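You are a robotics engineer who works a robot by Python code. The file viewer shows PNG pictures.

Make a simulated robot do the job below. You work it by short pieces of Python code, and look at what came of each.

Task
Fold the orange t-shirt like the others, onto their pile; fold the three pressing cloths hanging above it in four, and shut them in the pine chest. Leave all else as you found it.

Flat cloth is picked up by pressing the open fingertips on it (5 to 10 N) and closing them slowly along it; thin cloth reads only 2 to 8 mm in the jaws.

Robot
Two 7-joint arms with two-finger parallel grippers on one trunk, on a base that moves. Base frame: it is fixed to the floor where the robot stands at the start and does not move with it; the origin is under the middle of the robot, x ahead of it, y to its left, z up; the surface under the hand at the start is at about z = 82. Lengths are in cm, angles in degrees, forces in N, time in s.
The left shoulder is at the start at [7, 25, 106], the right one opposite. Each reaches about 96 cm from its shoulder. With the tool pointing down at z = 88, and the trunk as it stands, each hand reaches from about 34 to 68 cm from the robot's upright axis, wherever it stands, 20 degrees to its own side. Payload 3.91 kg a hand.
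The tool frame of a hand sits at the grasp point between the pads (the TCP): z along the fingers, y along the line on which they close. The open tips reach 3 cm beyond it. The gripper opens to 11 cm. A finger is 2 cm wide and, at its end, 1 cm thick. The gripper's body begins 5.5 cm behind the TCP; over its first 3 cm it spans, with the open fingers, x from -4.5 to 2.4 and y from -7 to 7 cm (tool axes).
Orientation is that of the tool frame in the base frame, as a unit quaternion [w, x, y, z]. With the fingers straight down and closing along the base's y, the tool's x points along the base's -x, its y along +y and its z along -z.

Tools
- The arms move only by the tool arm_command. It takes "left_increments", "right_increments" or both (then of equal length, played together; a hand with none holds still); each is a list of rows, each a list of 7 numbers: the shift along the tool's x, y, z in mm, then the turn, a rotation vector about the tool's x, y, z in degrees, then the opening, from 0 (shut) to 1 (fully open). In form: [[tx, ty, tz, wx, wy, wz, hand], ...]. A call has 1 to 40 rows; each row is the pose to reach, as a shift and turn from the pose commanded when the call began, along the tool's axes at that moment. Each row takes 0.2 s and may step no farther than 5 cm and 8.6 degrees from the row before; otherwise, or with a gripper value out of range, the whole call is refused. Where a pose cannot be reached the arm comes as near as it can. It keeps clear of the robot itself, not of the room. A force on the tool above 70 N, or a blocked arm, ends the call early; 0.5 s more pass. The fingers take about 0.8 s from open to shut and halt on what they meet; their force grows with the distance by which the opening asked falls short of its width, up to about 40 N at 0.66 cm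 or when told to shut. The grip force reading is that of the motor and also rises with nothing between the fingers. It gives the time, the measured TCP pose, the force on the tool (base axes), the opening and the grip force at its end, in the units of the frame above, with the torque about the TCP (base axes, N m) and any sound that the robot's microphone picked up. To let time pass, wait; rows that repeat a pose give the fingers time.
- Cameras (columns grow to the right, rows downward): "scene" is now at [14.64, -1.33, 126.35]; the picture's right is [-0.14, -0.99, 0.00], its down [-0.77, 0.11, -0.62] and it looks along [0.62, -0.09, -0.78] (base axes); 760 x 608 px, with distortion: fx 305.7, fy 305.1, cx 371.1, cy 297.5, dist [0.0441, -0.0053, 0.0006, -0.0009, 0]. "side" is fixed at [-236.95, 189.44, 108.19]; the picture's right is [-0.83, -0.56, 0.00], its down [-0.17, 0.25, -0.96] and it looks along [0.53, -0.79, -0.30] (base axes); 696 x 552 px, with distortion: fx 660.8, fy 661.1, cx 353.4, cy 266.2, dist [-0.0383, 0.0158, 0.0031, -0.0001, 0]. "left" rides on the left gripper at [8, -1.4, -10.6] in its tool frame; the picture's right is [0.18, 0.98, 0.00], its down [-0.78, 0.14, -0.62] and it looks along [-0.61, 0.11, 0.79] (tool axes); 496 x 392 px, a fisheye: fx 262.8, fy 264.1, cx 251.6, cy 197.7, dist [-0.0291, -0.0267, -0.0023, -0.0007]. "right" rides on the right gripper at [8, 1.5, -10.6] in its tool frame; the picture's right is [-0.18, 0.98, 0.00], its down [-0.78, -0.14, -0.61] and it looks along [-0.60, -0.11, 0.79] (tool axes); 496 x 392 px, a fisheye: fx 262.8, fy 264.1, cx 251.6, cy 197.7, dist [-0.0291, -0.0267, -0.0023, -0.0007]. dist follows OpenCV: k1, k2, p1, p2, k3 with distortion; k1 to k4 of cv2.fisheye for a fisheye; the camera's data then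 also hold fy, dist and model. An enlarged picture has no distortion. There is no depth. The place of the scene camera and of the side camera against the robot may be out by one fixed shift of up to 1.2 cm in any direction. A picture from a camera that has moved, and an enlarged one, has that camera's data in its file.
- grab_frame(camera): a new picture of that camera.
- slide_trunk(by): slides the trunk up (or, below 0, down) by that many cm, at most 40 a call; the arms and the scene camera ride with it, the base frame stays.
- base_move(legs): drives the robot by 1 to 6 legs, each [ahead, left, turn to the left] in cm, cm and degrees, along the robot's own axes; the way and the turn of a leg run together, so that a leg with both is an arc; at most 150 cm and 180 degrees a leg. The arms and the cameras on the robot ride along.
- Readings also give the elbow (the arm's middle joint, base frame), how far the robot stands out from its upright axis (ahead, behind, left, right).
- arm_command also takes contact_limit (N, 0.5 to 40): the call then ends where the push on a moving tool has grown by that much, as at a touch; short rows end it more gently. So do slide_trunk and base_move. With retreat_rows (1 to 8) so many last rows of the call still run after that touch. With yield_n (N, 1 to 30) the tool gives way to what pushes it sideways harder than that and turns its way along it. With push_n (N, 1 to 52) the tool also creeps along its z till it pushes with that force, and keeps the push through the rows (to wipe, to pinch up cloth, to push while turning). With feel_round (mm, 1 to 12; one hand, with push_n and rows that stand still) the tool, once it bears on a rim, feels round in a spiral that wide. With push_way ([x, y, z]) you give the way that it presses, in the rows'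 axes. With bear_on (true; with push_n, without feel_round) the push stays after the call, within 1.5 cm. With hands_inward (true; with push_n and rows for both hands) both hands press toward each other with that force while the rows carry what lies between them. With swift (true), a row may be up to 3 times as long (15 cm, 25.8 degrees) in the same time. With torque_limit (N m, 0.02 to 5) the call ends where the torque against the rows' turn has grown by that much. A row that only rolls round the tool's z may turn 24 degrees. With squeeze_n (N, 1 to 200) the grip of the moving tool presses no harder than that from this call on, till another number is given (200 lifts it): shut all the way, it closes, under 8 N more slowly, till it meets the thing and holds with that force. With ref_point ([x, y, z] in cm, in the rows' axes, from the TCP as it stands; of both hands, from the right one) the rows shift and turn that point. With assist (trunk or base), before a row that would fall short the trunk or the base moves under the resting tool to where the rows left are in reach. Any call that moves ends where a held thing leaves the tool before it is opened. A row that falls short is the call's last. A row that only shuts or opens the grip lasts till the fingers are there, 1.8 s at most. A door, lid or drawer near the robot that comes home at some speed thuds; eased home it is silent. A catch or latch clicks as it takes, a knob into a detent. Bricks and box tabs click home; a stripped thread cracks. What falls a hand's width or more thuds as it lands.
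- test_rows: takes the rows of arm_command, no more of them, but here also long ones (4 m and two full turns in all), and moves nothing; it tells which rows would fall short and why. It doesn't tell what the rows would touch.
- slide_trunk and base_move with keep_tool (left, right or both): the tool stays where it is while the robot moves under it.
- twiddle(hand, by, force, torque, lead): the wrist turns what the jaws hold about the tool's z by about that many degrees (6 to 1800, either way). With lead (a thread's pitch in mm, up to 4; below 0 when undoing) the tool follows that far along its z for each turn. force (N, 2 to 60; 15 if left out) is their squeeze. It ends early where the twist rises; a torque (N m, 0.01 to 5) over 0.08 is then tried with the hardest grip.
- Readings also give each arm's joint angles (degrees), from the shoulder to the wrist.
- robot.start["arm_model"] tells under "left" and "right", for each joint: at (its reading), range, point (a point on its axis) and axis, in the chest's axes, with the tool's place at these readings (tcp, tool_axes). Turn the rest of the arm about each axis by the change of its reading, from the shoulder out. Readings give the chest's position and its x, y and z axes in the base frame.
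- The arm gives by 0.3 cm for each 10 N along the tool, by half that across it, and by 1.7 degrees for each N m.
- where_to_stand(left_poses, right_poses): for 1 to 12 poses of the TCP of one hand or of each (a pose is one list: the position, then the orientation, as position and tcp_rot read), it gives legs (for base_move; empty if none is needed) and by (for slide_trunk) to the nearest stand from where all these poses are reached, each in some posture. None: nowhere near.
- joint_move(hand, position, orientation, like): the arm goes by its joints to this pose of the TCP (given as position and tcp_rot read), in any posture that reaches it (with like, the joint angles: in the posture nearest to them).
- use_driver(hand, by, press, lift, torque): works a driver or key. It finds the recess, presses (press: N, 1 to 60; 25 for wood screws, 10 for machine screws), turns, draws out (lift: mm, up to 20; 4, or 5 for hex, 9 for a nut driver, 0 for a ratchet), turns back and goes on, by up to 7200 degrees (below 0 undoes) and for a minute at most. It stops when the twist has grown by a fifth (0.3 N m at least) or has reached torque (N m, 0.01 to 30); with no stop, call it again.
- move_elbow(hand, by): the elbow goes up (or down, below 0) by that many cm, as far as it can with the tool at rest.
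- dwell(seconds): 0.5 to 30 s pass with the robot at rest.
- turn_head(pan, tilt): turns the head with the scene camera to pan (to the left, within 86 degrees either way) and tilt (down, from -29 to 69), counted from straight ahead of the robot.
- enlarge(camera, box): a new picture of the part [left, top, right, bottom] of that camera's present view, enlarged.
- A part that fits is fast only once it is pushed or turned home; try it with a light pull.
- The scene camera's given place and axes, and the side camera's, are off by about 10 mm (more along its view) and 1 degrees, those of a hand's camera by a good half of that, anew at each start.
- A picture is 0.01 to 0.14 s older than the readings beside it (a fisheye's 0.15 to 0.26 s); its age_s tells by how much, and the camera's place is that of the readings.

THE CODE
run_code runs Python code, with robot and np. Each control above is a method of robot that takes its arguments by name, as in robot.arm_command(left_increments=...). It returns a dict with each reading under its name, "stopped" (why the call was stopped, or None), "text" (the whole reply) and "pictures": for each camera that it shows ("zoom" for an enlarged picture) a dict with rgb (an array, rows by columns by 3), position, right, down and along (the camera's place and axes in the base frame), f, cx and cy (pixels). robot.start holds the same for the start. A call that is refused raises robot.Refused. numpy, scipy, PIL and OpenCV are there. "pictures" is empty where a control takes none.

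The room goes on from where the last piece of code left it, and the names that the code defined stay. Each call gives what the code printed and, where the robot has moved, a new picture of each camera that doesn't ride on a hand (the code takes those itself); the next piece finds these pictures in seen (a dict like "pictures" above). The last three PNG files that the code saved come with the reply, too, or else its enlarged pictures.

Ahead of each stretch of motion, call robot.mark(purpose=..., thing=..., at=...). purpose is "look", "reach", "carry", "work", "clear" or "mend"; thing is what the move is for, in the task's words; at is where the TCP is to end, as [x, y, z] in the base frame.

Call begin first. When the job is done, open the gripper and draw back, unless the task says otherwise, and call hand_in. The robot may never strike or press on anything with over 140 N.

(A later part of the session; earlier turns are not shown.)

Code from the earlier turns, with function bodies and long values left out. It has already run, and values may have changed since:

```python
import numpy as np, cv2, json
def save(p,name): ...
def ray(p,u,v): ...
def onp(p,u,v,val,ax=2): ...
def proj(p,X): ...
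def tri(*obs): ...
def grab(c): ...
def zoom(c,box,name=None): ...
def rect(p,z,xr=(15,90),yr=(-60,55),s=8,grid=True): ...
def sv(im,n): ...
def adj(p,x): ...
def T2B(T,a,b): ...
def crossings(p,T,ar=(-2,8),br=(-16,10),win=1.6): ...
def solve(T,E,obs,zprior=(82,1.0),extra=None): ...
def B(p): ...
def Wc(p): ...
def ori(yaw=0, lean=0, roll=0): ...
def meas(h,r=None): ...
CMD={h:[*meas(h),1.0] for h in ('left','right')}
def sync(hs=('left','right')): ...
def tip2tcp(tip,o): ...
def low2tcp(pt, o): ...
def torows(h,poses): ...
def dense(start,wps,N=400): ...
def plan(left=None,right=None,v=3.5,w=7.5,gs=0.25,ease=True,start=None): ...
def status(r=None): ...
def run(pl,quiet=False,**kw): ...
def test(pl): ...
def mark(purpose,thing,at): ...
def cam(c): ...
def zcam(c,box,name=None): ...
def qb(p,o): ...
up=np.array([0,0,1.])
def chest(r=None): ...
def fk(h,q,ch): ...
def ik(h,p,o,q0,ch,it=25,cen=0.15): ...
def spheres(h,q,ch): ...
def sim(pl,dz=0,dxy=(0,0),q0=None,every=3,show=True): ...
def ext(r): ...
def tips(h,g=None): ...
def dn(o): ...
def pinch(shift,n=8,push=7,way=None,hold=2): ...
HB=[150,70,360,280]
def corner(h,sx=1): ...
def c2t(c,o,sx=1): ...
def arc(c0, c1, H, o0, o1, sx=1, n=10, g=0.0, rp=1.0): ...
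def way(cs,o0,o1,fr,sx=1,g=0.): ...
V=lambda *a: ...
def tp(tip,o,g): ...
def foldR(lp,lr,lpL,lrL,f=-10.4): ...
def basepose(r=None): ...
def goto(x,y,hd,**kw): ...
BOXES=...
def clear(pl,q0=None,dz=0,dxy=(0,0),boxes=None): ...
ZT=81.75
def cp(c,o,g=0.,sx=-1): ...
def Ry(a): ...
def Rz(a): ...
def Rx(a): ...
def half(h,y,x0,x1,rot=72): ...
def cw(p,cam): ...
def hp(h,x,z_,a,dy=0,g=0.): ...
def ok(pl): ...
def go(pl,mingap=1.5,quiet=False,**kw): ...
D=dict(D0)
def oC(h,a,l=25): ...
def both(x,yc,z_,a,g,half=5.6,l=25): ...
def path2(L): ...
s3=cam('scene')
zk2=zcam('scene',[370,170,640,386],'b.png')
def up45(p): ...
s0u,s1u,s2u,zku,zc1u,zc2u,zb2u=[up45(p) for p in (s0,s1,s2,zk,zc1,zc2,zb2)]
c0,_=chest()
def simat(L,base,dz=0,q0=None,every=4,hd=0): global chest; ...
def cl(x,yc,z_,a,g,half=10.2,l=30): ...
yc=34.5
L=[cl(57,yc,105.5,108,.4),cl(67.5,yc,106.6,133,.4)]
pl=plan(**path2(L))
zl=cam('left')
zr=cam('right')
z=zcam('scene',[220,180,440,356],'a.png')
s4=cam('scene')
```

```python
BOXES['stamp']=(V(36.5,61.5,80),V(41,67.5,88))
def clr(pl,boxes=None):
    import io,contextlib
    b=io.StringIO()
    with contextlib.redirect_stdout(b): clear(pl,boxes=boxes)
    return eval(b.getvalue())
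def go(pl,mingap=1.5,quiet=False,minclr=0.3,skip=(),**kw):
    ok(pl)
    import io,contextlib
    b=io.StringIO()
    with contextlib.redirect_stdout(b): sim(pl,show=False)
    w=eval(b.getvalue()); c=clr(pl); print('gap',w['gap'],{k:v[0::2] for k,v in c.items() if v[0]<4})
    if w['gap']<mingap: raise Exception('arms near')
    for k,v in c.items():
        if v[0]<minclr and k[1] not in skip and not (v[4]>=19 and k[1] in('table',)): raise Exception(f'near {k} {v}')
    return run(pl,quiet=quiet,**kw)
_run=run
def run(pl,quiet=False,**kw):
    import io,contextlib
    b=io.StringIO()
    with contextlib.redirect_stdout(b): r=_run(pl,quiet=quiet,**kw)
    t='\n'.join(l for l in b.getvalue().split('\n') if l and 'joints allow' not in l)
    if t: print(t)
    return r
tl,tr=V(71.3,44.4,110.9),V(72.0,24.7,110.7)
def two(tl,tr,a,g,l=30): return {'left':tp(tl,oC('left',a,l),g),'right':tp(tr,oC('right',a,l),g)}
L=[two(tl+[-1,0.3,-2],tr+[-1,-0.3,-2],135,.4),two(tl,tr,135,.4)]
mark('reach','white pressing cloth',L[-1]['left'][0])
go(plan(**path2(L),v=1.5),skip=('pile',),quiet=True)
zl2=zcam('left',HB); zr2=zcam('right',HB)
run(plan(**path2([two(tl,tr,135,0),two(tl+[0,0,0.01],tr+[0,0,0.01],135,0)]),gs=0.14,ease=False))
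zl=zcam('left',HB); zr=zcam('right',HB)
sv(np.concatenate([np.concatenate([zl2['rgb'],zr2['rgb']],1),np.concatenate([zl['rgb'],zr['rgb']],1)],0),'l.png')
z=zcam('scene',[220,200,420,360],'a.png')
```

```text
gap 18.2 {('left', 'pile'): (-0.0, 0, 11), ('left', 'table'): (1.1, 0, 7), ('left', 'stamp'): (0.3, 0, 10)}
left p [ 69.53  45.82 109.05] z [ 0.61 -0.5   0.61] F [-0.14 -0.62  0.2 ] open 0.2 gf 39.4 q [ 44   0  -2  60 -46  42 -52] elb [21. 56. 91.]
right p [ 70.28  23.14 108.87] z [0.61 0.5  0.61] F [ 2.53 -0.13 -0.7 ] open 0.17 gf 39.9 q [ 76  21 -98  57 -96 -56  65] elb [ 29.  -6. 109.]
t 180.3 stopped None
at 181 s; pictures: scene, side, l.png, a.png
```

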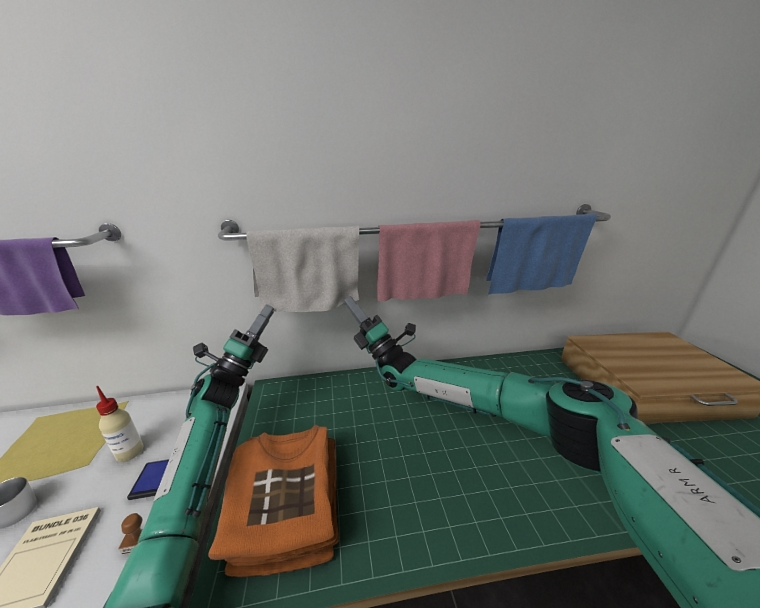

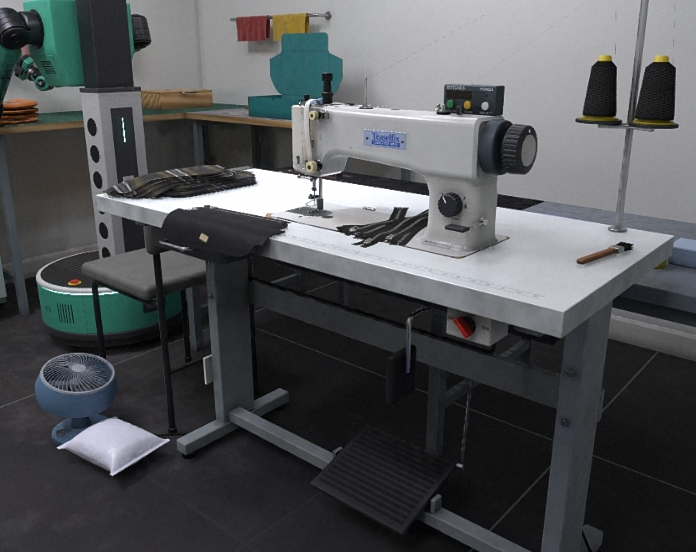

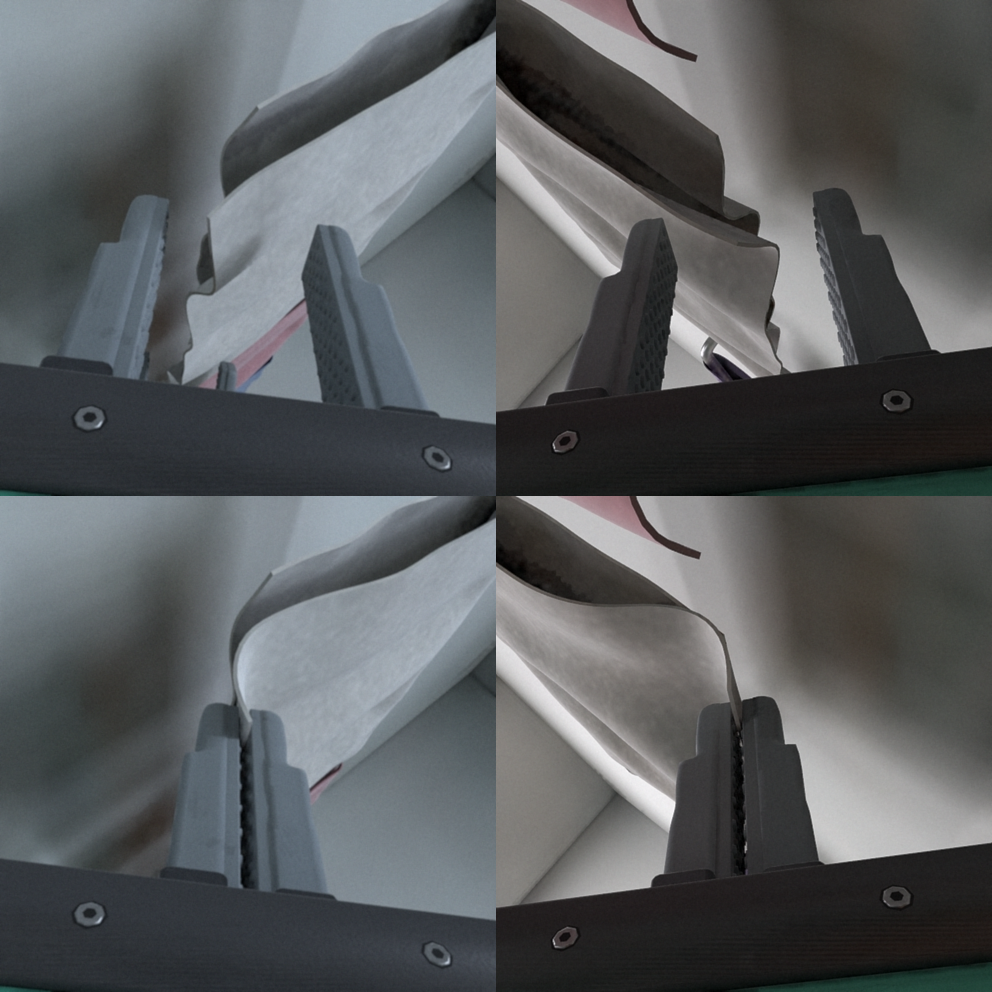

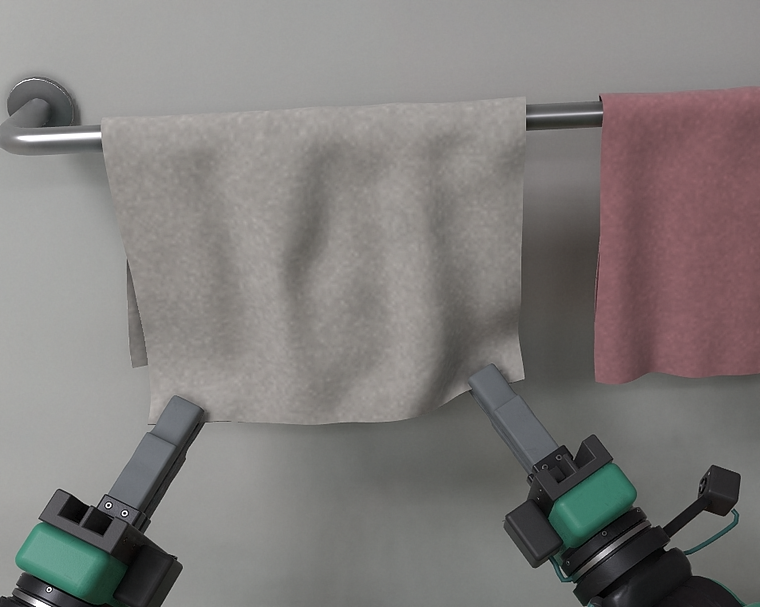

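```python
mark('carry','white pressing cloth',cl(34,34.5,129,55,0)['left'][0])
keep={h:list(CMD[h]) for h in CMD}
ext(robot.move_elbow(hand='left',by=18)); status()
HF=10.05
L=[cl(62,34.5,116,112,0,HF),cl(47,34.5,124,78,0,HF),cl(38,34.5,128,60,0,HF),cl(33,34.5,129.5,55,0,HF)]
go(plan(**path2(L),v=3.0,w=6.5))
ext(robot.turn_head(pan=0,tilt=35))
zl=cam('left'); zr=cam('right'); sv(np.concatenate([zl['rgb'],zr['rgb']],1),'l.png')
```

```text
trunk travel left (down, up): [-61.9, 32.1]
robot x, y, heading: [-11.69, 32.37, -6.0]
chest position: [-10.96, 32.29, 118.3]
head pan, tilt: [-7.9, 25.0]
left p [ 69.56  45.88 109.12] z [ 0.61 -0.5   0.62] F [-0.36 -0.44  0.3 ] open 0.2 gf 39.8 q [  74   28  -94   60   77   55 -110] elb [ 27.  73. 108.]
right p [ 70.26  23.19 108.85] z [0.61 0.5  0.61] F [ 2.53 -0.13 -0.6 ] open 0.17 gf 39.8 q [ 76  21 -98  57 -96 -56  65] elb [ 29.  -6. 109.]
t 184.0 stopped None
gap 9.5 {}
left p [ 30.81  45.96 130.97] z [ 0.71 -0.5  -0.5 ] F [-0.11 -0.82 -0.4 ] open 0.2 gf 39.9 q [ 82  43 -31 135  76 -94 -25] elb [ 22.  83. 116.]
right p [ 30.79  23.11 130.95] z [ 0.71  0.5  -0.5 ] F [ 0.41 -0.06 -0.1 ] open 0.17 gf 40.3 q [140  49 -99 134  81 -54  -5] elb [ 10. -23. 139.]
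t 190.1 stopped None
trunk travel left (down, up): [-61.9, 32.1]
robot x, y, heading: [-11.69, 32.37, -6.0]
chest position: [-11.2, 32.28, 118.36]
head pan, tilt: [0.0, 35.0]
at 191 s; pictures: scene, side, l.png
```

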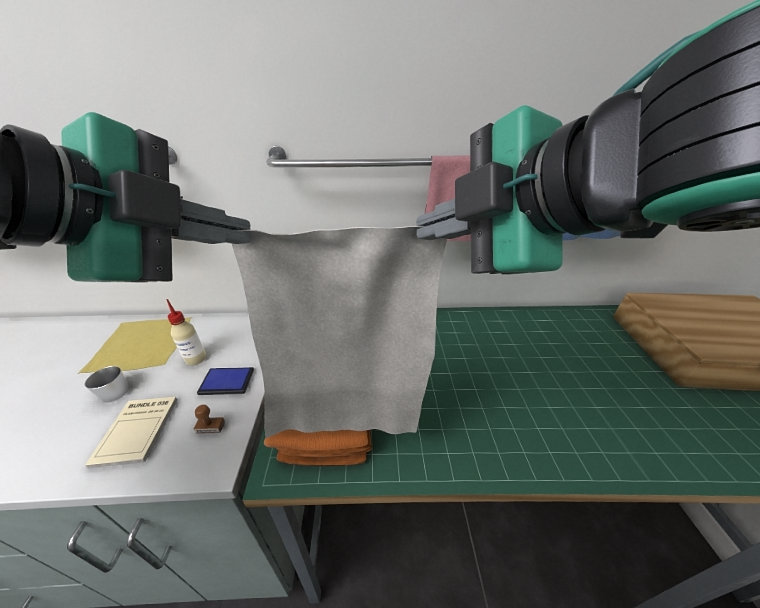

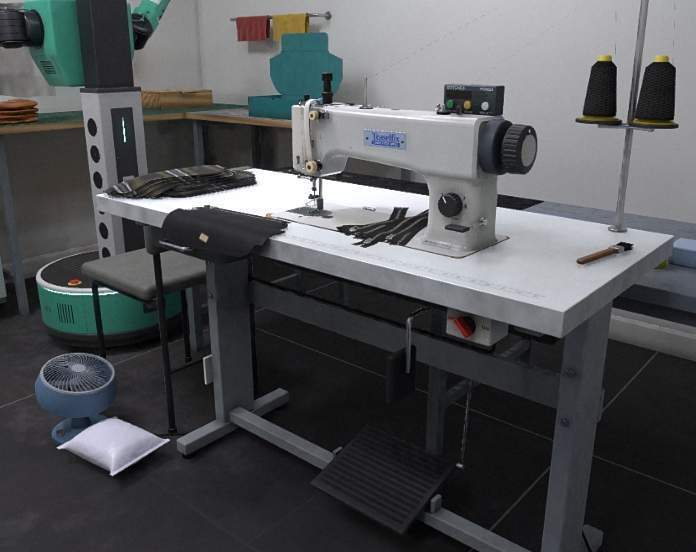

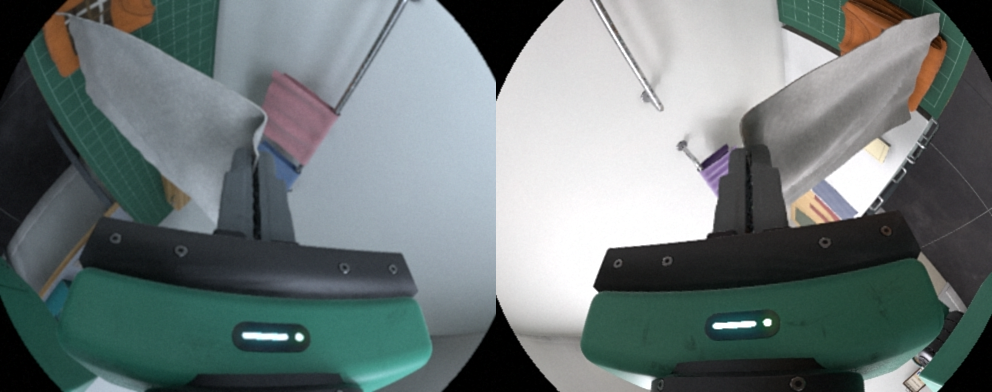

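```python
s5=cam('scene')
print('BL',tri((s5,265,431),(zl,66,15)),'BR',tri((s5,416,432),(zr,937-496,13)))
print('red cloth',onp(s2u,672,122,-83,1),onp(s2u,735,20,-83,1),onp(s2u,680,35,-83,1),'wall',onp(s2u,538,240,ZT))
BOXES['redcloths']=(V(-50,-92,105),V(35,-81,131))
mark('carry','white pressing cloth',cl(33,-8,129,55,0)['left'][0])
goto(-15,-6,0); status()
```

```text
BL (array([31.35, 47.11, 96.3 ]), [1.94, 1.94]) BR (array([32.57, 23.35, 91.04]), [0.96, 0.96])
red cloth [ 34.35 -83.   116.11] [ 33.96 -83.   128.79] [ 39.53 -83.   127.3 ] wall [ 52.   -92.6   81.75]
trunk travel left (down, up): [-61.9, 32.1]
robot x, y, heading: [-15.8, -4.28, -6.4]
chest position: [-15.16, -4.83, 118.34]
head pan, tilt: [0.0, 35.0]
base W [-15.26  -5.92  -0.34]
left p [ 30.91   8.37 131.01] z [ 0.71 -0.5  -0.5 ] F [-0.09 -1.02 -0.3 ] open 0.2 gf 40.1 q [ 82  44 -31 135  76 -94 -25] elb [ 22.  46. 116.]
right p [ 30.72 -14.47 130.92] z [ 0.71  0.49 -0.5 ] F [ 0.65 -0.43 -0.3 ] open 0.17 gf 39.9 q [140  49 -99 134  81 -54  -5] elb [ 10. -60. 139.]
t 196.8 stopped None
at 197 s; pictures: scene, side
```

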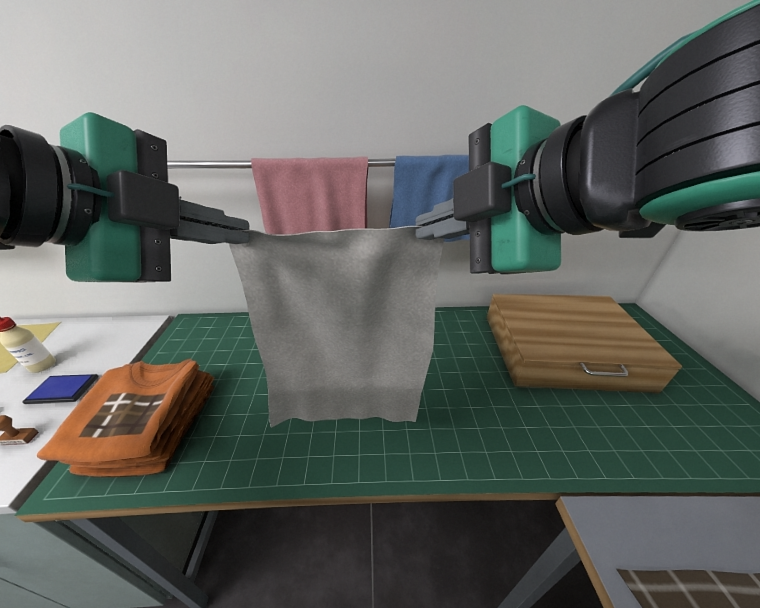

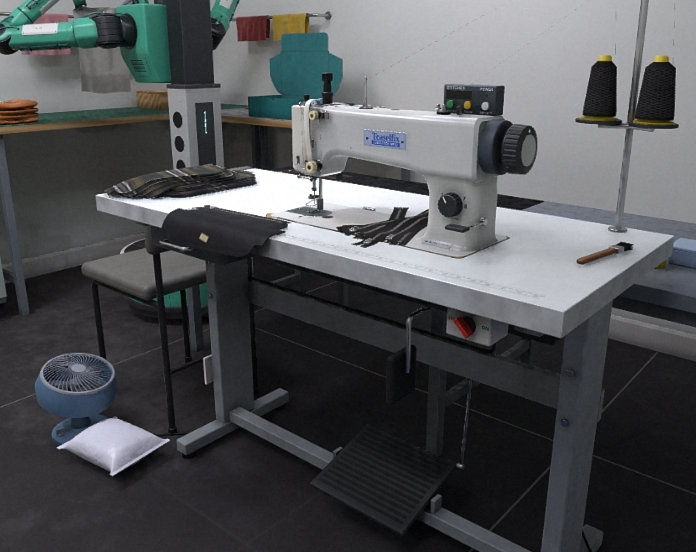

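```python
s5=cam('scene'); print(onp(s5,272,426,34,0),onp(s5,416,422,34,0))
YW=-8
L=[cl(32.5,-5.5,125,55,0,HF),cl(33.5,YW,120,52,0,HF),cl(39,YW,115,46,0,HF),cl(55,YW,100.5,32,0,HF)]
mark('work','white pressing cloth',cl(38,YW,83.3,45,0,HF)['left'][0])
go(plan(**path2(L),v=2.2,w=6))
ext(robot.turn_head(pan=0,tilt=50))
zl=cam('left'); zr=cam('right'); sv(np.concatenate([zl['rgb'],zr['rgb']],1),'l.png')
z=zcam('scene',[260,180,510,380],'a.png'); zs_=zoom('side',[40,40,180,150],'b.png')
```

```text
[34.   11.72 90.44] [ 34.   -14.79  90.31]
gap 18.4 {}
left p [ 53.66   3.83 102.69] z [ 0.46 -0.5  -0.73] F [-0.25 -0.53 -0.2 ] open 0.2 gf 39.7 q [ 60  34 -50 100  63 -71 -46] elb [ 23.  40. 102.]
right p [ 53.64 -19.26 102.69] z [ 0.46  0.5  -0.73] F [0.4  0.04 0.1 ] open 0.17 gf 40.2 q [ 106   42 -114  100   91  -33  -40] elb [ 22. -57. 126.]
t 205.7 stopped None
trunk travel left (down, up): [-61.9, 32.1]
robot x, y, heading: [-15.52, -4.52, -6.3]
chest position: [-14.98, -4.44, 118.26]
head pan, tilt: [0.0, 50.0]
at 207 s; pictures: scene, side, l.png, a.png, b.png
```

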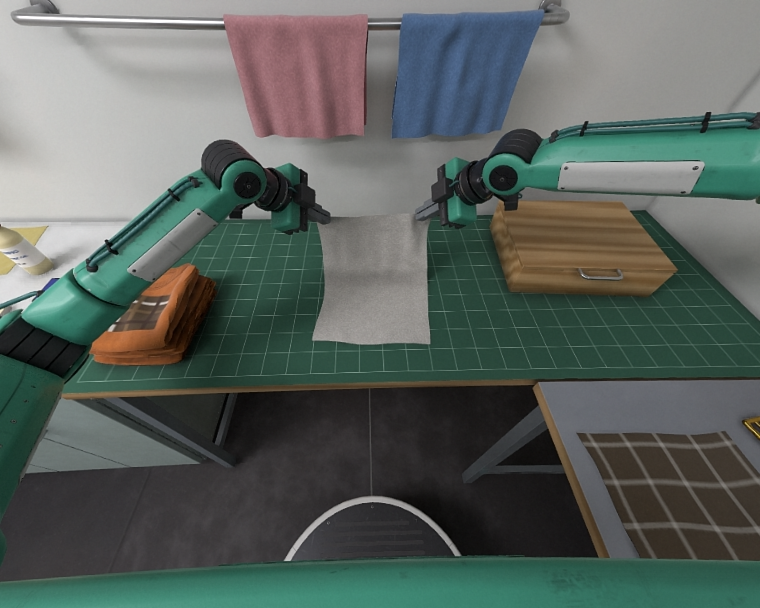

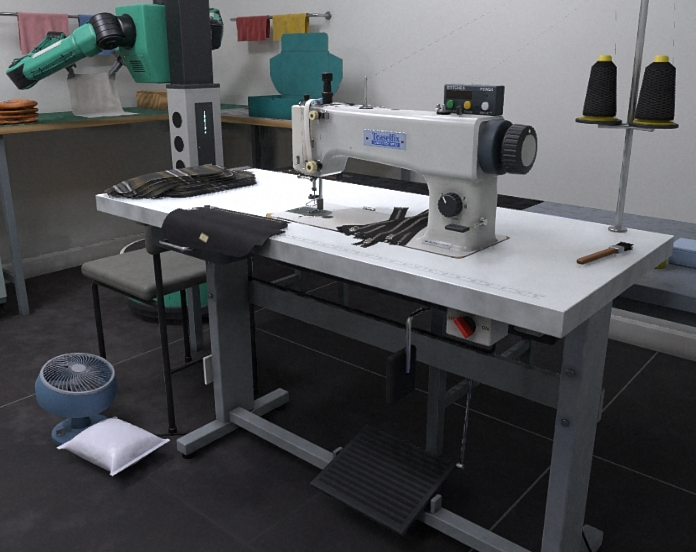

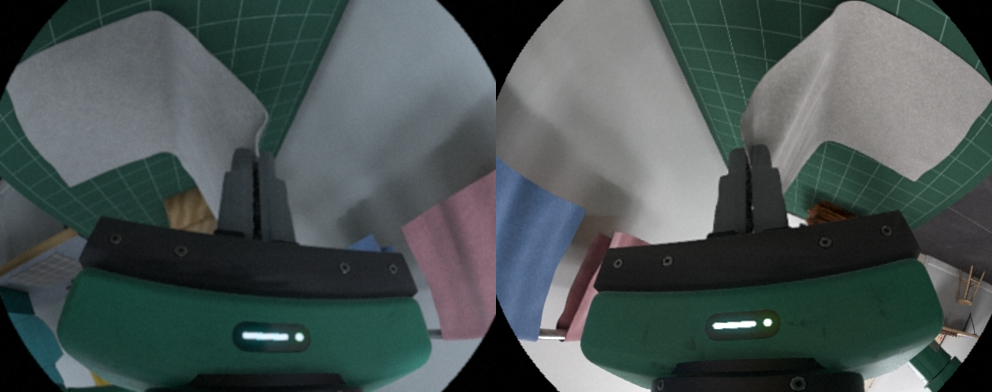

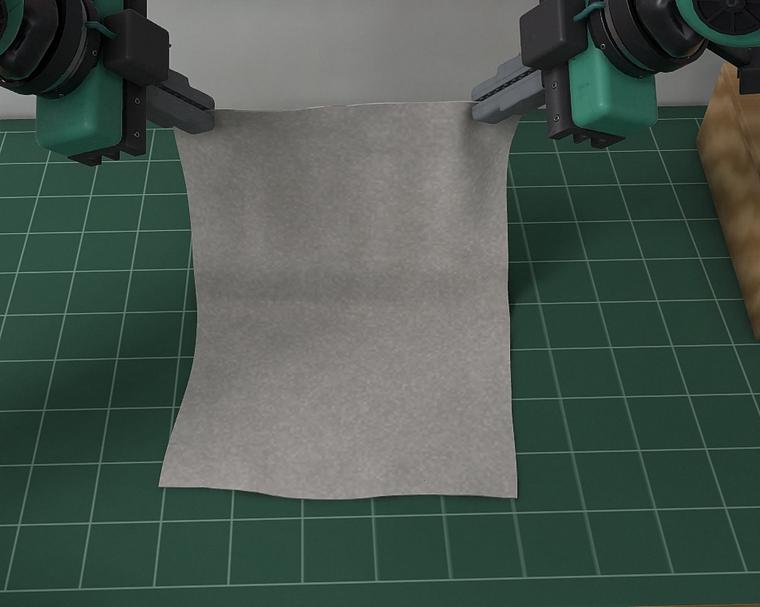

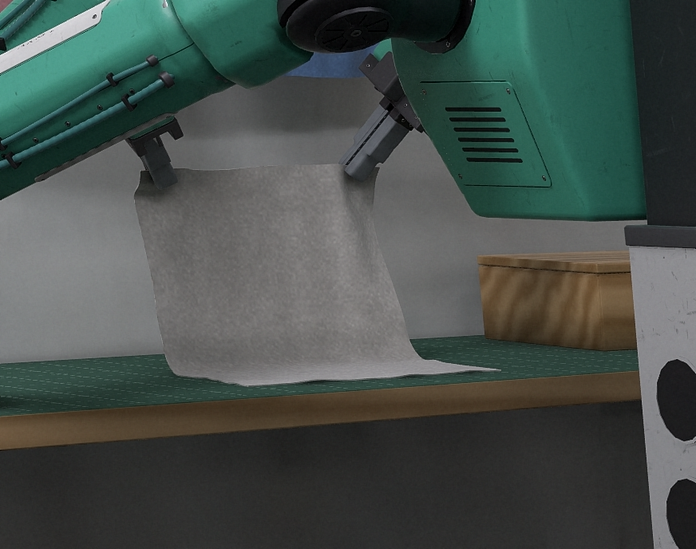

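```python
print('near corners',onp(z,160,487,ZT+.2),onp(z,517,498,ZT+.2),onp(z,330,499,ZT+.2))
print('lift-off',onp(z,197,312,ZT+.6),onp(z,510,305,ZT+.6))
print('held corners',onp(z,176,128,101.5),onp(z,518,114,101.5),'tips',onp(z,214,116,100.5),onp(z,473,107,100.5))
sv(rect(z,ZT+.2,xr=(25,65),yr=(-30,15),s=16),'a.png')
```

```text
near corners [35.38  6.03 81.95] [ 33.75 -19.57  81.95] [34.04 -6.22 81.95]
lift-off [51.99  4.49 82.35] [ 52.   -21.62  82.35]
held corners [ 51.19   3.49 101.5 ] [ 51.99 -19.52 101.5 ] tips [ 53.81   1.22 100.5 ] [ 54.26 -16.84 100.5 ]
at 207 s; pictures: a.png
```

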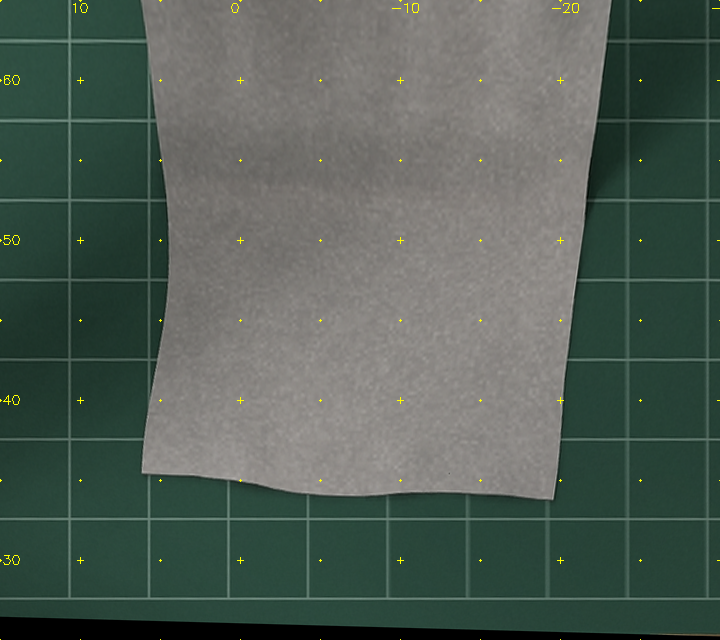

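```python
def two2(tl,tr,a,g,l=30):
    d=np.array(tl)-np.array(tr); yw=-np.degrees(np.arctan2(d[0],d[1]))
    return {'left':tp(tl,Rz(yw)*oC('left',a,l),g),'right':tp(tr,Rz(yw)*oC('right',a,l),g)}
fl,fr=V(38.4,3.1,83.4),V(36.9,-17.1,83.2)
L=[two2(fl+[9.5,-0.5,10.3],fr+[10,-0.5,10.3],38,0),two2(fl+[3,0,3.3],fr+[3.1,0,3.3],44,0),two2(fl,fr,45,0)]
go(plan(**path2(L),v=2.0,w=6))
zl=cam('left'); zr=cam('right'); sv(np.concatenate([zl['rgb'],zr['rgb']],1),'l.png')
z=zcam('scene',[280,230,470,382],'a.png'); sv(rect(z,ZT+.4,xr=(25,62),yr=(-30,15),s=16),'b.png')
```

```text
gap 18.6 {('left', 'table'): (1.0, 14, 20), ('right', 'table'): (0.8, 14, 20)}
left p [36.58  4.71 85.34] z [ 0.58 -0.54 -0.62] F [ 0.07 -0.7  -0.1 ] open 0.2 gf 39.8 q [ 28  46 -55 124  29 -49 -38] elb [ 7. 47. 93.]
right p [ 34.88 -18.37  85.13] z [ 0.65  0.45 -0.62] F [ 0.52 -0.15  1.8 ] open 0.17 gf 40.1 q [  71   52 -108  128    5  -47   14] elb [ 16. -61. 109.]
t 210.4 stopped None
at 210 s; pictures: scene, side, l.png, a.png, b.png
```

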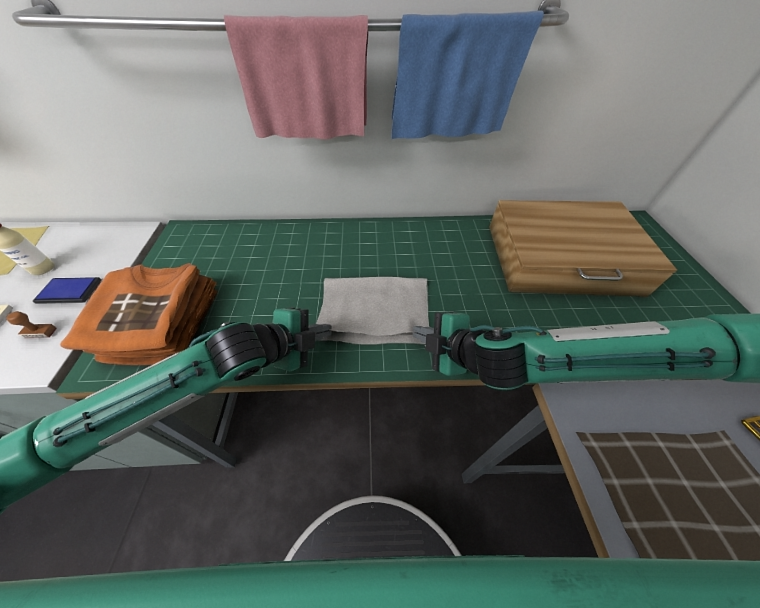

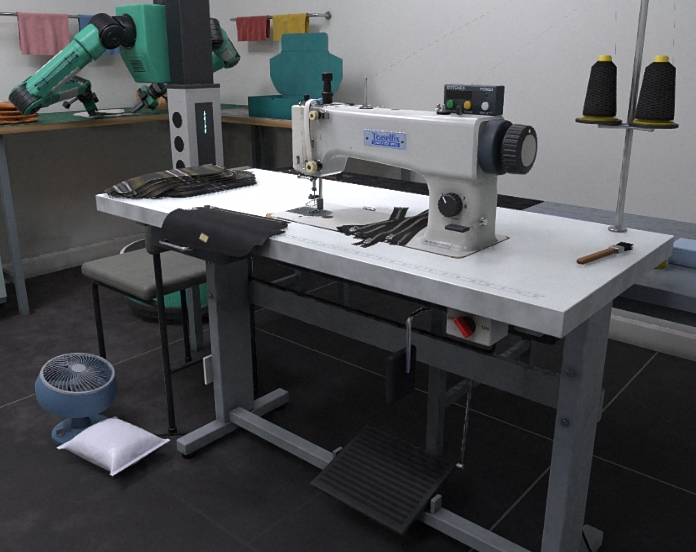

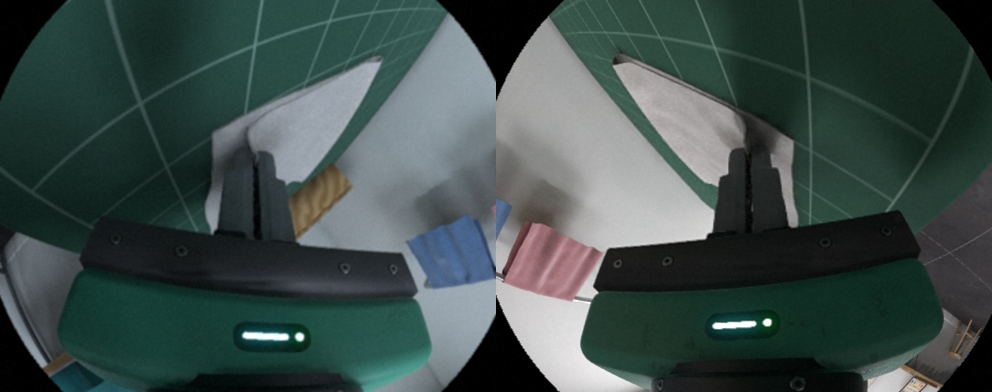

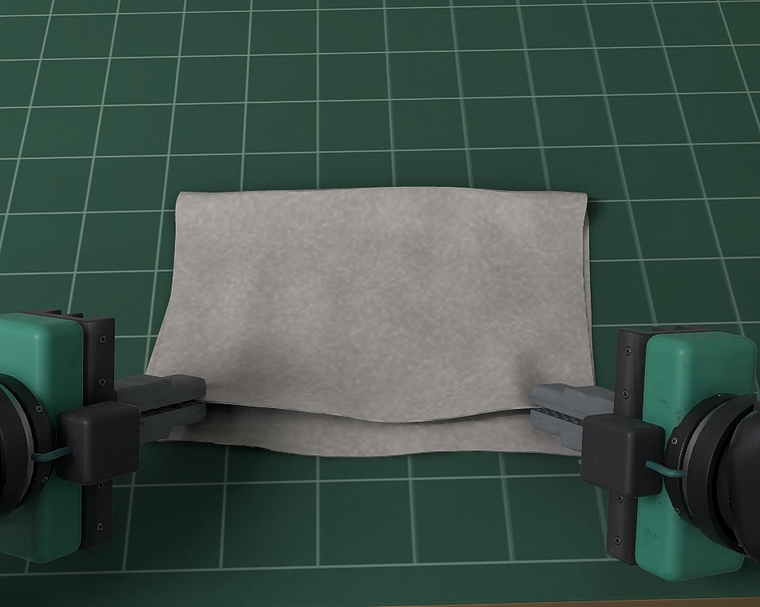

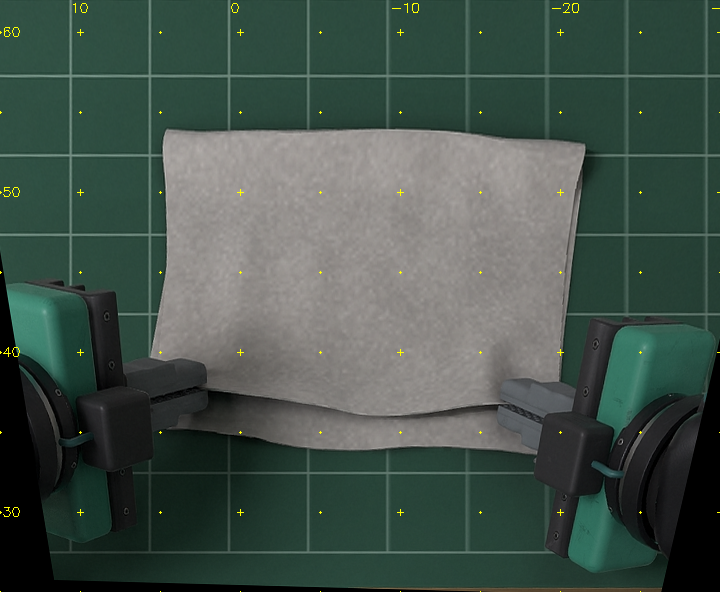

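```python
fl2,fr2=fl+[-1.1,0,0.1],fr+[-1.3,0,0.4]
run(plan(**path2([two2(fl2,fr2,45,0)]),v=0.7,ease=False),quiet=True)
L=[two2(fl2+[0,0,0.4],fr2+[0,0,0.4],45,.1),two2(fl2+[-2.8,1.8,1.0],fr2+[-2.8,-1.8,1.0],45,.12),two2(fl2+[-2,4,6],fr2+[-2,-4,6],40,.2)]
mark('clear','white pressing cloth',L[-1]['left'][0])
go(plan(**path2(L),v=1.8,gs=0.05,ease=False))
z=zcam('scene',[280,230,470,382],'a.png'); sv(rect(z,ZT+.4,xr=(25,62),yr=(-30,15),s=16),'b.png')
zc=zcam('scene',[480,170,690,338],'c.png')
```

```text
gap 18.8 {('left', 'table'): (1.3, 0, 20), ('right', 'table'): (1.4, 0, 20)}
left p [33.73  8.52 91.59] z [ 0.53 -0.53 -0.66] F [-0.33 -0.64 -0.1 ] open 2.06 gf 0.1 q [ 32  55 -51 133  42 -55 -36] elb [ 6. 51. 99.]
right p [ 31.73 -22.42  91.69] z [ 0.59  0.46 -0.66] F [ 0.3   0.03 -0.1 ] open 2.17 gf 0.1 q [  82   62 -110  138   22  -44    6] elb [ 12. -66. 115.]
t 213.9 stopped None
at 214 s; pictures: scene, side, a.png, b.png, c.png
```

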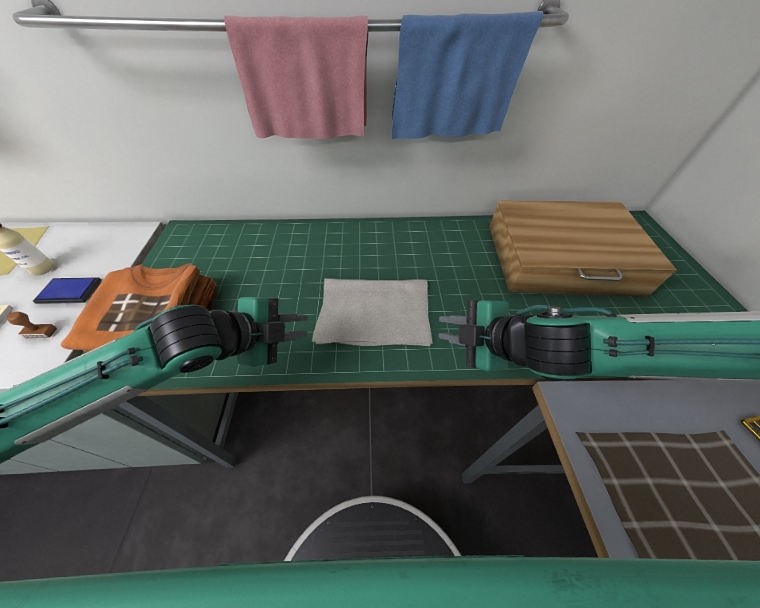

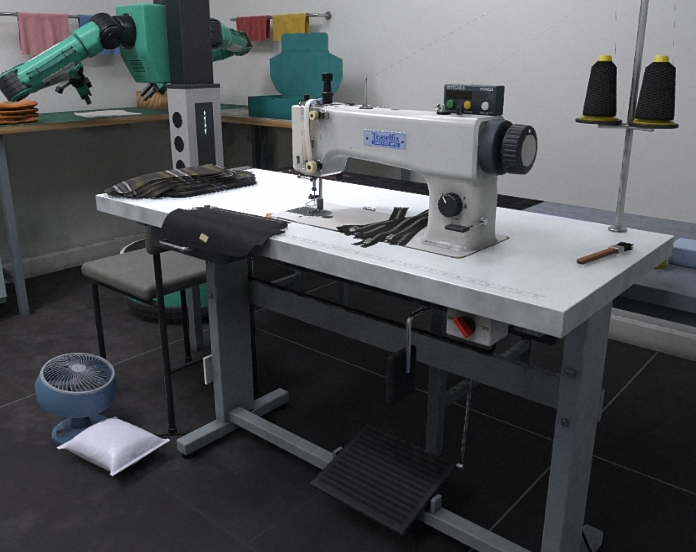

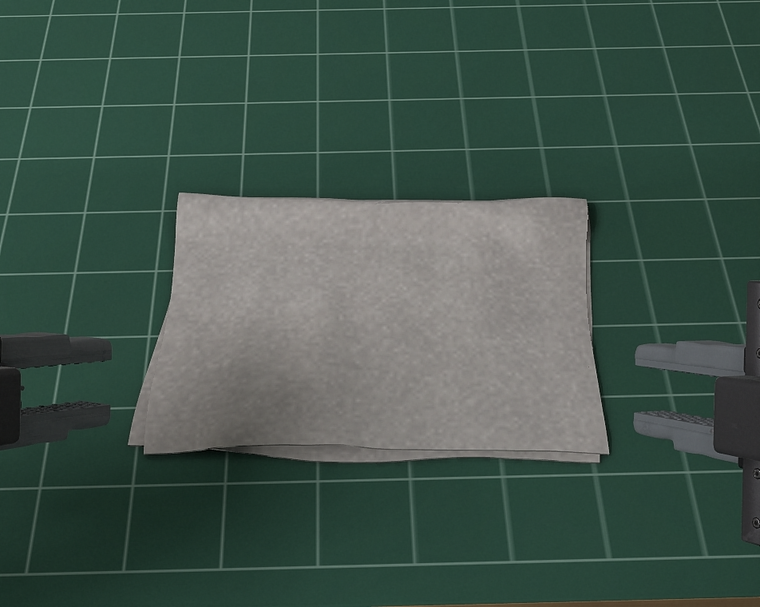

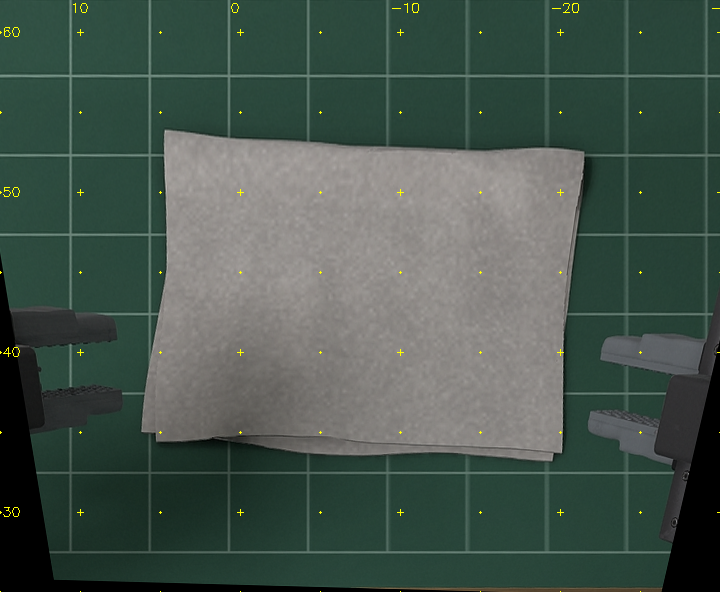

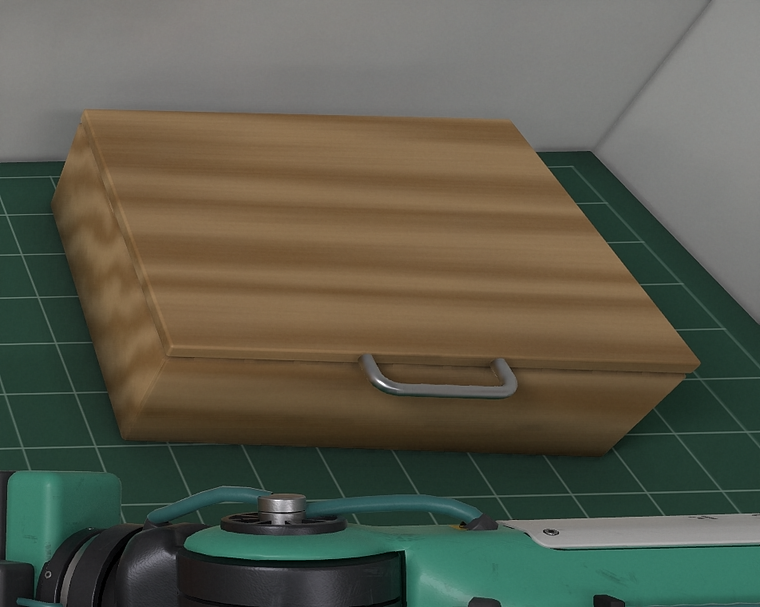

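```python
for nm,a,b in [('FL',(171,349),(289,341)),('FR',(699,360),(686,181)),('BL',(86,110),(57,138))]:
    print(nm,tri((zc,*a),(zku,*b)),onp(zc,*a,90.5))
print('BR',tri((zc,510,121),(zk2,738,435)),onp(zc,510,121,90.5))
bFL,bFR,bBL=onp(zc,124,438,ZT),onp(zc,606,455,ZT),onp(zc,52,203,ZT); print(bFL,bFR,bBL)
for zz in (89.5,90,90.5,91,91.5): print(zz,onp(zc,171,349,zz),onp(zc,699,360,zz),onp(zc,86,110,zz),onp(zc,510,121,zz))
for zz in (89.5,90,90.5): print('handle',zz,onp(zc,367,357,zz),onp(zc,500,362,zz),onp(zc,392,388,zz),onp(zc,500,392,zz),'|',onp(zku,457,278,zz),onp(zku,556,240,zz),onp(zku,495,297,zz),onp(zku,575,268,zz))
```

```text
FL (array([ 48.35, -41.45,  90.35]), [0.03, 0.03]) [ 48.16 -41.32  90.5 ]
FR (array([ 45.75, -72.78,  90.84]), [0.12, 0.12]) [ 46.23 -73.39  90.5 ]
BL (array([ 74.5 , -43.7 ,  90.29]), [0.02, 0.02]) [ 74.15 -43.53  90.5 ]
BR (array([ 70.33, -74.02,  91.34]), [0.05, 0.05]) [ 71.64 -75.25  90.5 ]
[ 48.34 -41.43  81.75] [ 45.89 -73.38  81.75] [ 74.05 -43.43  81.75]
89.5 [ 49.14 -42.03  89.5 ] [ 47.18 -74.75  89.5 ] [ 75.66 -44.29  89.5 ] [ 73.1  -76.65  89.5 ]
90 [ 48.65 -41.67  90.  ] [ 46.7  -74.07  90.  ] [ 74.9  -43.91  90.  ] [ 72.37 -75.95  90.  ]
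90.5 [ 48.16 -41.32  90.5 ] [ 46.23 -73.39  90.5 ] [ 74.15 -43.53  90.5 ] [ 71.64 -75.25  90.5 ]
91 [ 47.67 -40.96  91.  ] [ 45.76 -72.71  91.  ] [ 73.39 -43.15  91.  ] [ 70.91 -74.55  91.  ]
91.5 [ 47.17 -40.61  91.5 ] [ 45.29 -72.03  91.5 ] [ 72.64 -42.77  91.5 ] [ 70.18 -73.85  91.5 ]
handle 89.5 [ 48.06 -54.11  89.5 ] [ 47.38 -62.23  89.5 ] [ 45.37 -54.45  89.5 ] [ 44.85 -60.89  89.5 ] | [ 47.89 -54.31  89.5 ] [ 47.13 -62.31  89.5 ] [ 45.33 -54.65  89.5 ] [ 44.53 -60.78  89.5 ]
handle 90 [ 47.58 -53.64  90.  ] [ 46.9  -61.67  90.  ] [ 44.92 -53.97  90.  ] [ 44.4  -60.34  90.  ] | [ 47.46 -53.7   90.  ] [ 46.71 -61.59  90.  ] [ 44.93 -54.03  90.  ] [ 44.14 -60.08  90.  ]
handle 90.5 [ 47.1  -53.16  90.5 ] [ 46.43 -61.12  90.5 ] [ 44.46 -53.49  90.5 ] [ 43.95 -59.8   90.5 ] | [ 47.03 -53.08  90.5 ] [ 46.28 -60.87  90.5 ] [ 44.53 -53.4   90.5 ] [ 43.75 -59.38  90.5 ]
at 214 s; pictures: none, as the robot has not moved
```

```python
CY=-4.3; Hc=V(73.0,-59.35,89.7); uC=Rz(CY).apply([-1,0,0]); vC=Rz(CY).apply([0,1,0])
def bar(th,dr=0): 
    t=np.radians(th); return Hc+(28.4+dr)*(np.cos(t)*uC+np.sin(t)*up)+0.2*(np.cos(t)*up-np.sin(t)*uC)
def lidpose(th,ins=1.4,g=.19,off=V(0,0,0),side=0.):
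    a=np.interp(th,[0,40,96],[62,52,40]); o=Rz(CY)*oC('right',a,0)
    return tp(bar(th)+off+ins*o.apply([0,0,1])+side*(Rz(CY)*Ry(-a)).apply([1,0,0]),o,g)
print(bar(0),bar(96))
def simone(h,L,base,hd,q0=None,other=None,every=4,dz=0):
    global chest
    old=chest; A=Rz(hd).as_matrix(); cc=V(base[0],base[1],c0[2]+dz)+A@V(0.5,0,0)
    chest=lambda r=None:(cc,A)
    try:
        pl=plan(**{h:L[1:]},start={h:L[0]}); q0=q0 or {'left':[80,50,-95,120,60,-62,-30],'right':[80,50,-95,120,60,-62,-30]}
        q=sim(pl,q0=q0,every=every); clear(pl,q0=q0)
    finally: chest=old
BOXES['chest']=(V(46,-75,80),V(74,-41.3,90.45))
simone('right',[lidpose(t) for t in range(0,97,8)],(0,-11),-20)
def pin(c,yaw,z_,g,half=6.8,l=15,a=0):
    Q=Rz(yaw); return {h:tp(V(c[0],c[1],z_)+Q.apply([0,s*half,0]),Q*oC(h,a,l),g) for h,s in (('left',1),('right',-1))}
L=[pin((43.7,-7.5),-93,86,.5),pin((43.7,-7.5),-93,82.2,.5),pin((43.7,-7.5),-93,98,0),pin((46,-30),-55,106,0),pin((60,-58),CY,106,0),pin((64,-58.5),CY,96,0),pin((54,-58),CY,84.5,0,a=10)]
simat(L,(0,-11),hd=-20,q0={'left':[80,30,-95,100,90,-80,-100],'right':[80,30,-95,110,60,-62,0]})
```

```text
[ 44.68 -57.22  89.9 ] [ 76.16 -59.59 117.92]
0 err 0.0 gap 37.8 tab 6.5 xhi 58 [ 80  50 -95 120  60 -62 -30] [ 61  71 -89 126   3 -41 -10]
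4 err 0.0 gap 38.0 tab 11.4 xhi 58 [ 80  50 -95 120  60 -62 -30] [ 79  69 -84 126  41 -51 -32]
8 err 0.0 gap 38.3 tab 11.4 xhi 58 [ 80  50 -95 120  60 -62 -30] [ 91  56 -80 108  64 -62 -48]
12 err 0.0 gap 40.2 tab 11.4 xhi 69 [ 80  50 -95 120  60 -62 -30] [ 97  37 -79  78  73 -67 -63]
15 err 0.0 gap 41.8 tab 11.4 xhi 77 [ 80  50 -95 120  60 -62 -30] [ 97  25 -78  55  77 -67 -74]
{'err': 0.0, 'gap': 37.6, 'table': 6.5, 'xmax': 77.0}
{('right', 'chest'): (0.0, 'row', 0, 'sph', 20), ('right', 'rwall'): (7.2, 'row', 3, 'sph', 5), ('right', 'table'): (6.4, 'row', 0, 'sph', 16), ('right', 'redcloths'): (-2.8, 'row', 3, 'sph', 5), ('right', 'wall'): (1.7, 'row', 15, 'sph', 20)}
0 err 0.0 gap 10.4 tab 10.4 xhi 61 [  79   49  -96  112   93  -82 -101] [  75   -7 -100  112   58  -92  104]
4 err 0.0 gap 10.4 tab 17.6 xhi 61 [ 86  50 -94 115 100 -87 -99] [ 87  -8 -97 115  71 -90 107]
8 err 0.0 gap 10.0 tab 27.6 xhi 65 [ 98  46 -93 113 112 -89 -83] [103   3 -91 121  86 -82  89]
12 err 0.0 gap 9.9 tab 30.8 xhi 64 [101  36 -92 105 114 -86 -66] [105  26 -91 128  92 -78  57]
16 err 0.0 gap 10.3 tab 30.9 xhi 64 [101  24 -92  94 112 -82 -48] [103  45 -90 122  99 -78  15]
20 err 0.0 gap 9.7 tab 30.6 xhi 64 [100  12 -91  79 108 -81 -37] [ 99  50 -89 103 104 -82 -23]
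24 err 0.0 gap 10.0 tab 30.5 xhi 67 [ 98  -2 -90  56 105 -81 -28] [ 98  43 -91  73 108 -89 -62]
28 err 0.0 gap 10.4 tab 26.0 xhi 72 [ 93 -12 -90  36  99 -79 -27] [ 93  29 -92  44 107 -92 -90]
32 err 0.0 gap 10.4 tab 13.7 xhi 63 [ 84  -7 -94  53  84 -68 -14] [ 81  41 -88  64 100 -76 -86]
35 err 0.0 gap 10.4 tab 9.2 xhi 57 [ 80  -5 -96  64  73 -66  -2] [ 75  50 -86  78  96 -68 -82]
{'err': 0.0, 'gap': 9.6, 'table': 7.9, 'xmax': 72.6}
{('left', 'table'): (0.4, 'row', 1, 'sph', 20), ('left', 'rail'): (2.3, 'row', 27, 'sph', 14), ('left', 'wall'): (6.7, 'row', 29, 'sph', 16), ('left', 'chest'): (-2.0, 'row', 34, 'sph', 19), ('right', 'table'): (0.4, 'row', 1, 'sph', 20), ('right', 'redcloths'): (0.4, 'row', 20, 'sph', 5), ('right', 'chest'): (-2.0, 'row', 34, 'sph', 19)}
at 214 s; pictures: none, as the robot has not moved
```

```python
print('teal box',onp(D,250,118,ZT),onp(D,300,122,ZT))
BOXES['redcloths']=(V(-50,-92,112),V(35,-82.5,131))
mark('reach','pine chest',lidpose(0)[0])
pl=plan(left=[(V(38,12,98),Rz(-25)*oC('left',15,22),.45)],right=[(V(34,-24,97),Rz(10)*oC('right',52,15),.19)])
go(pl,quiet=True)
ext(robot.move_elbow(hand='left',by=14)); status()
goto(0,-9,-20); status()
ext(robot.turn_head(pan=-12,tilt=48))
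```

```text
teal box [ -1.38 -58.74  81.75] [-37.04 -57.8   81.75]
gap 27.1 {}
trunk travel left (down, up): [-61.9, 32.1]
robot x, y, heading: [-15.52, -4.52, -6.3]
chest position: [-15.08, -4.42, 118.18]
head pan, tilt: [0.0, 50.0]
left p [37.98 11.85 98.09] z [ 0.06 -0.44 -0.9 ] F [ 0.33 -0.27 -0.3 ] open 5.08 gf 0.1 q [ 91  56 -95 116  99 -62 -61] elb [ 16.  51. 118.]
right p [ 33.97 -23.9   97.05] z [ 0.7   0.38 -0.6 ] F [ 0.3   0.03 -0.1 ] open 2.17 gf 0.1 q [  90   63 -111  141   21  -51   -3] elb [ 11. -66. 117.]
t 217.8 stopped None
trunk travel left (down, up): [-61.7, 32.3]
robot x, y, heading: [-0.95, -8.62, -25.9]
chest position: [-0.75, -9.02, 118.19]
head pan, tilt: [0.0, 50.0]
base W [ -0.03  -8.67 -19.84]
left p [55.62 -9.98 98.11] z [-0.1  -0.43 -0.9 ] F [ 0.15 -0.49 -0.2 ] open 5.08 gf 0.0 q [ 90  56 -95 116  99 -61 -61] elb [ 48.  34. 118.]
right p [ 39.8  -42.3   97.05] z [ 0.79  0.12 -0.6 ] F [ 0.02 -0.2  -0.2 ] open 2.17 gf 0.0 q [  90   63 -111  141   20  -51   -3] elb [  4. -74. 118.]
t 219.9 stopped None
trunk travel left (down, up): [-61.7, 32.3]
robot x, y, heading: [-0.97, -8.61, -25.9]
chest position: [-0.73, -9.02, 118.19]
head pan, tilt: [-11.9, 48.0]
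at 221 s; pictures: scene, side
```

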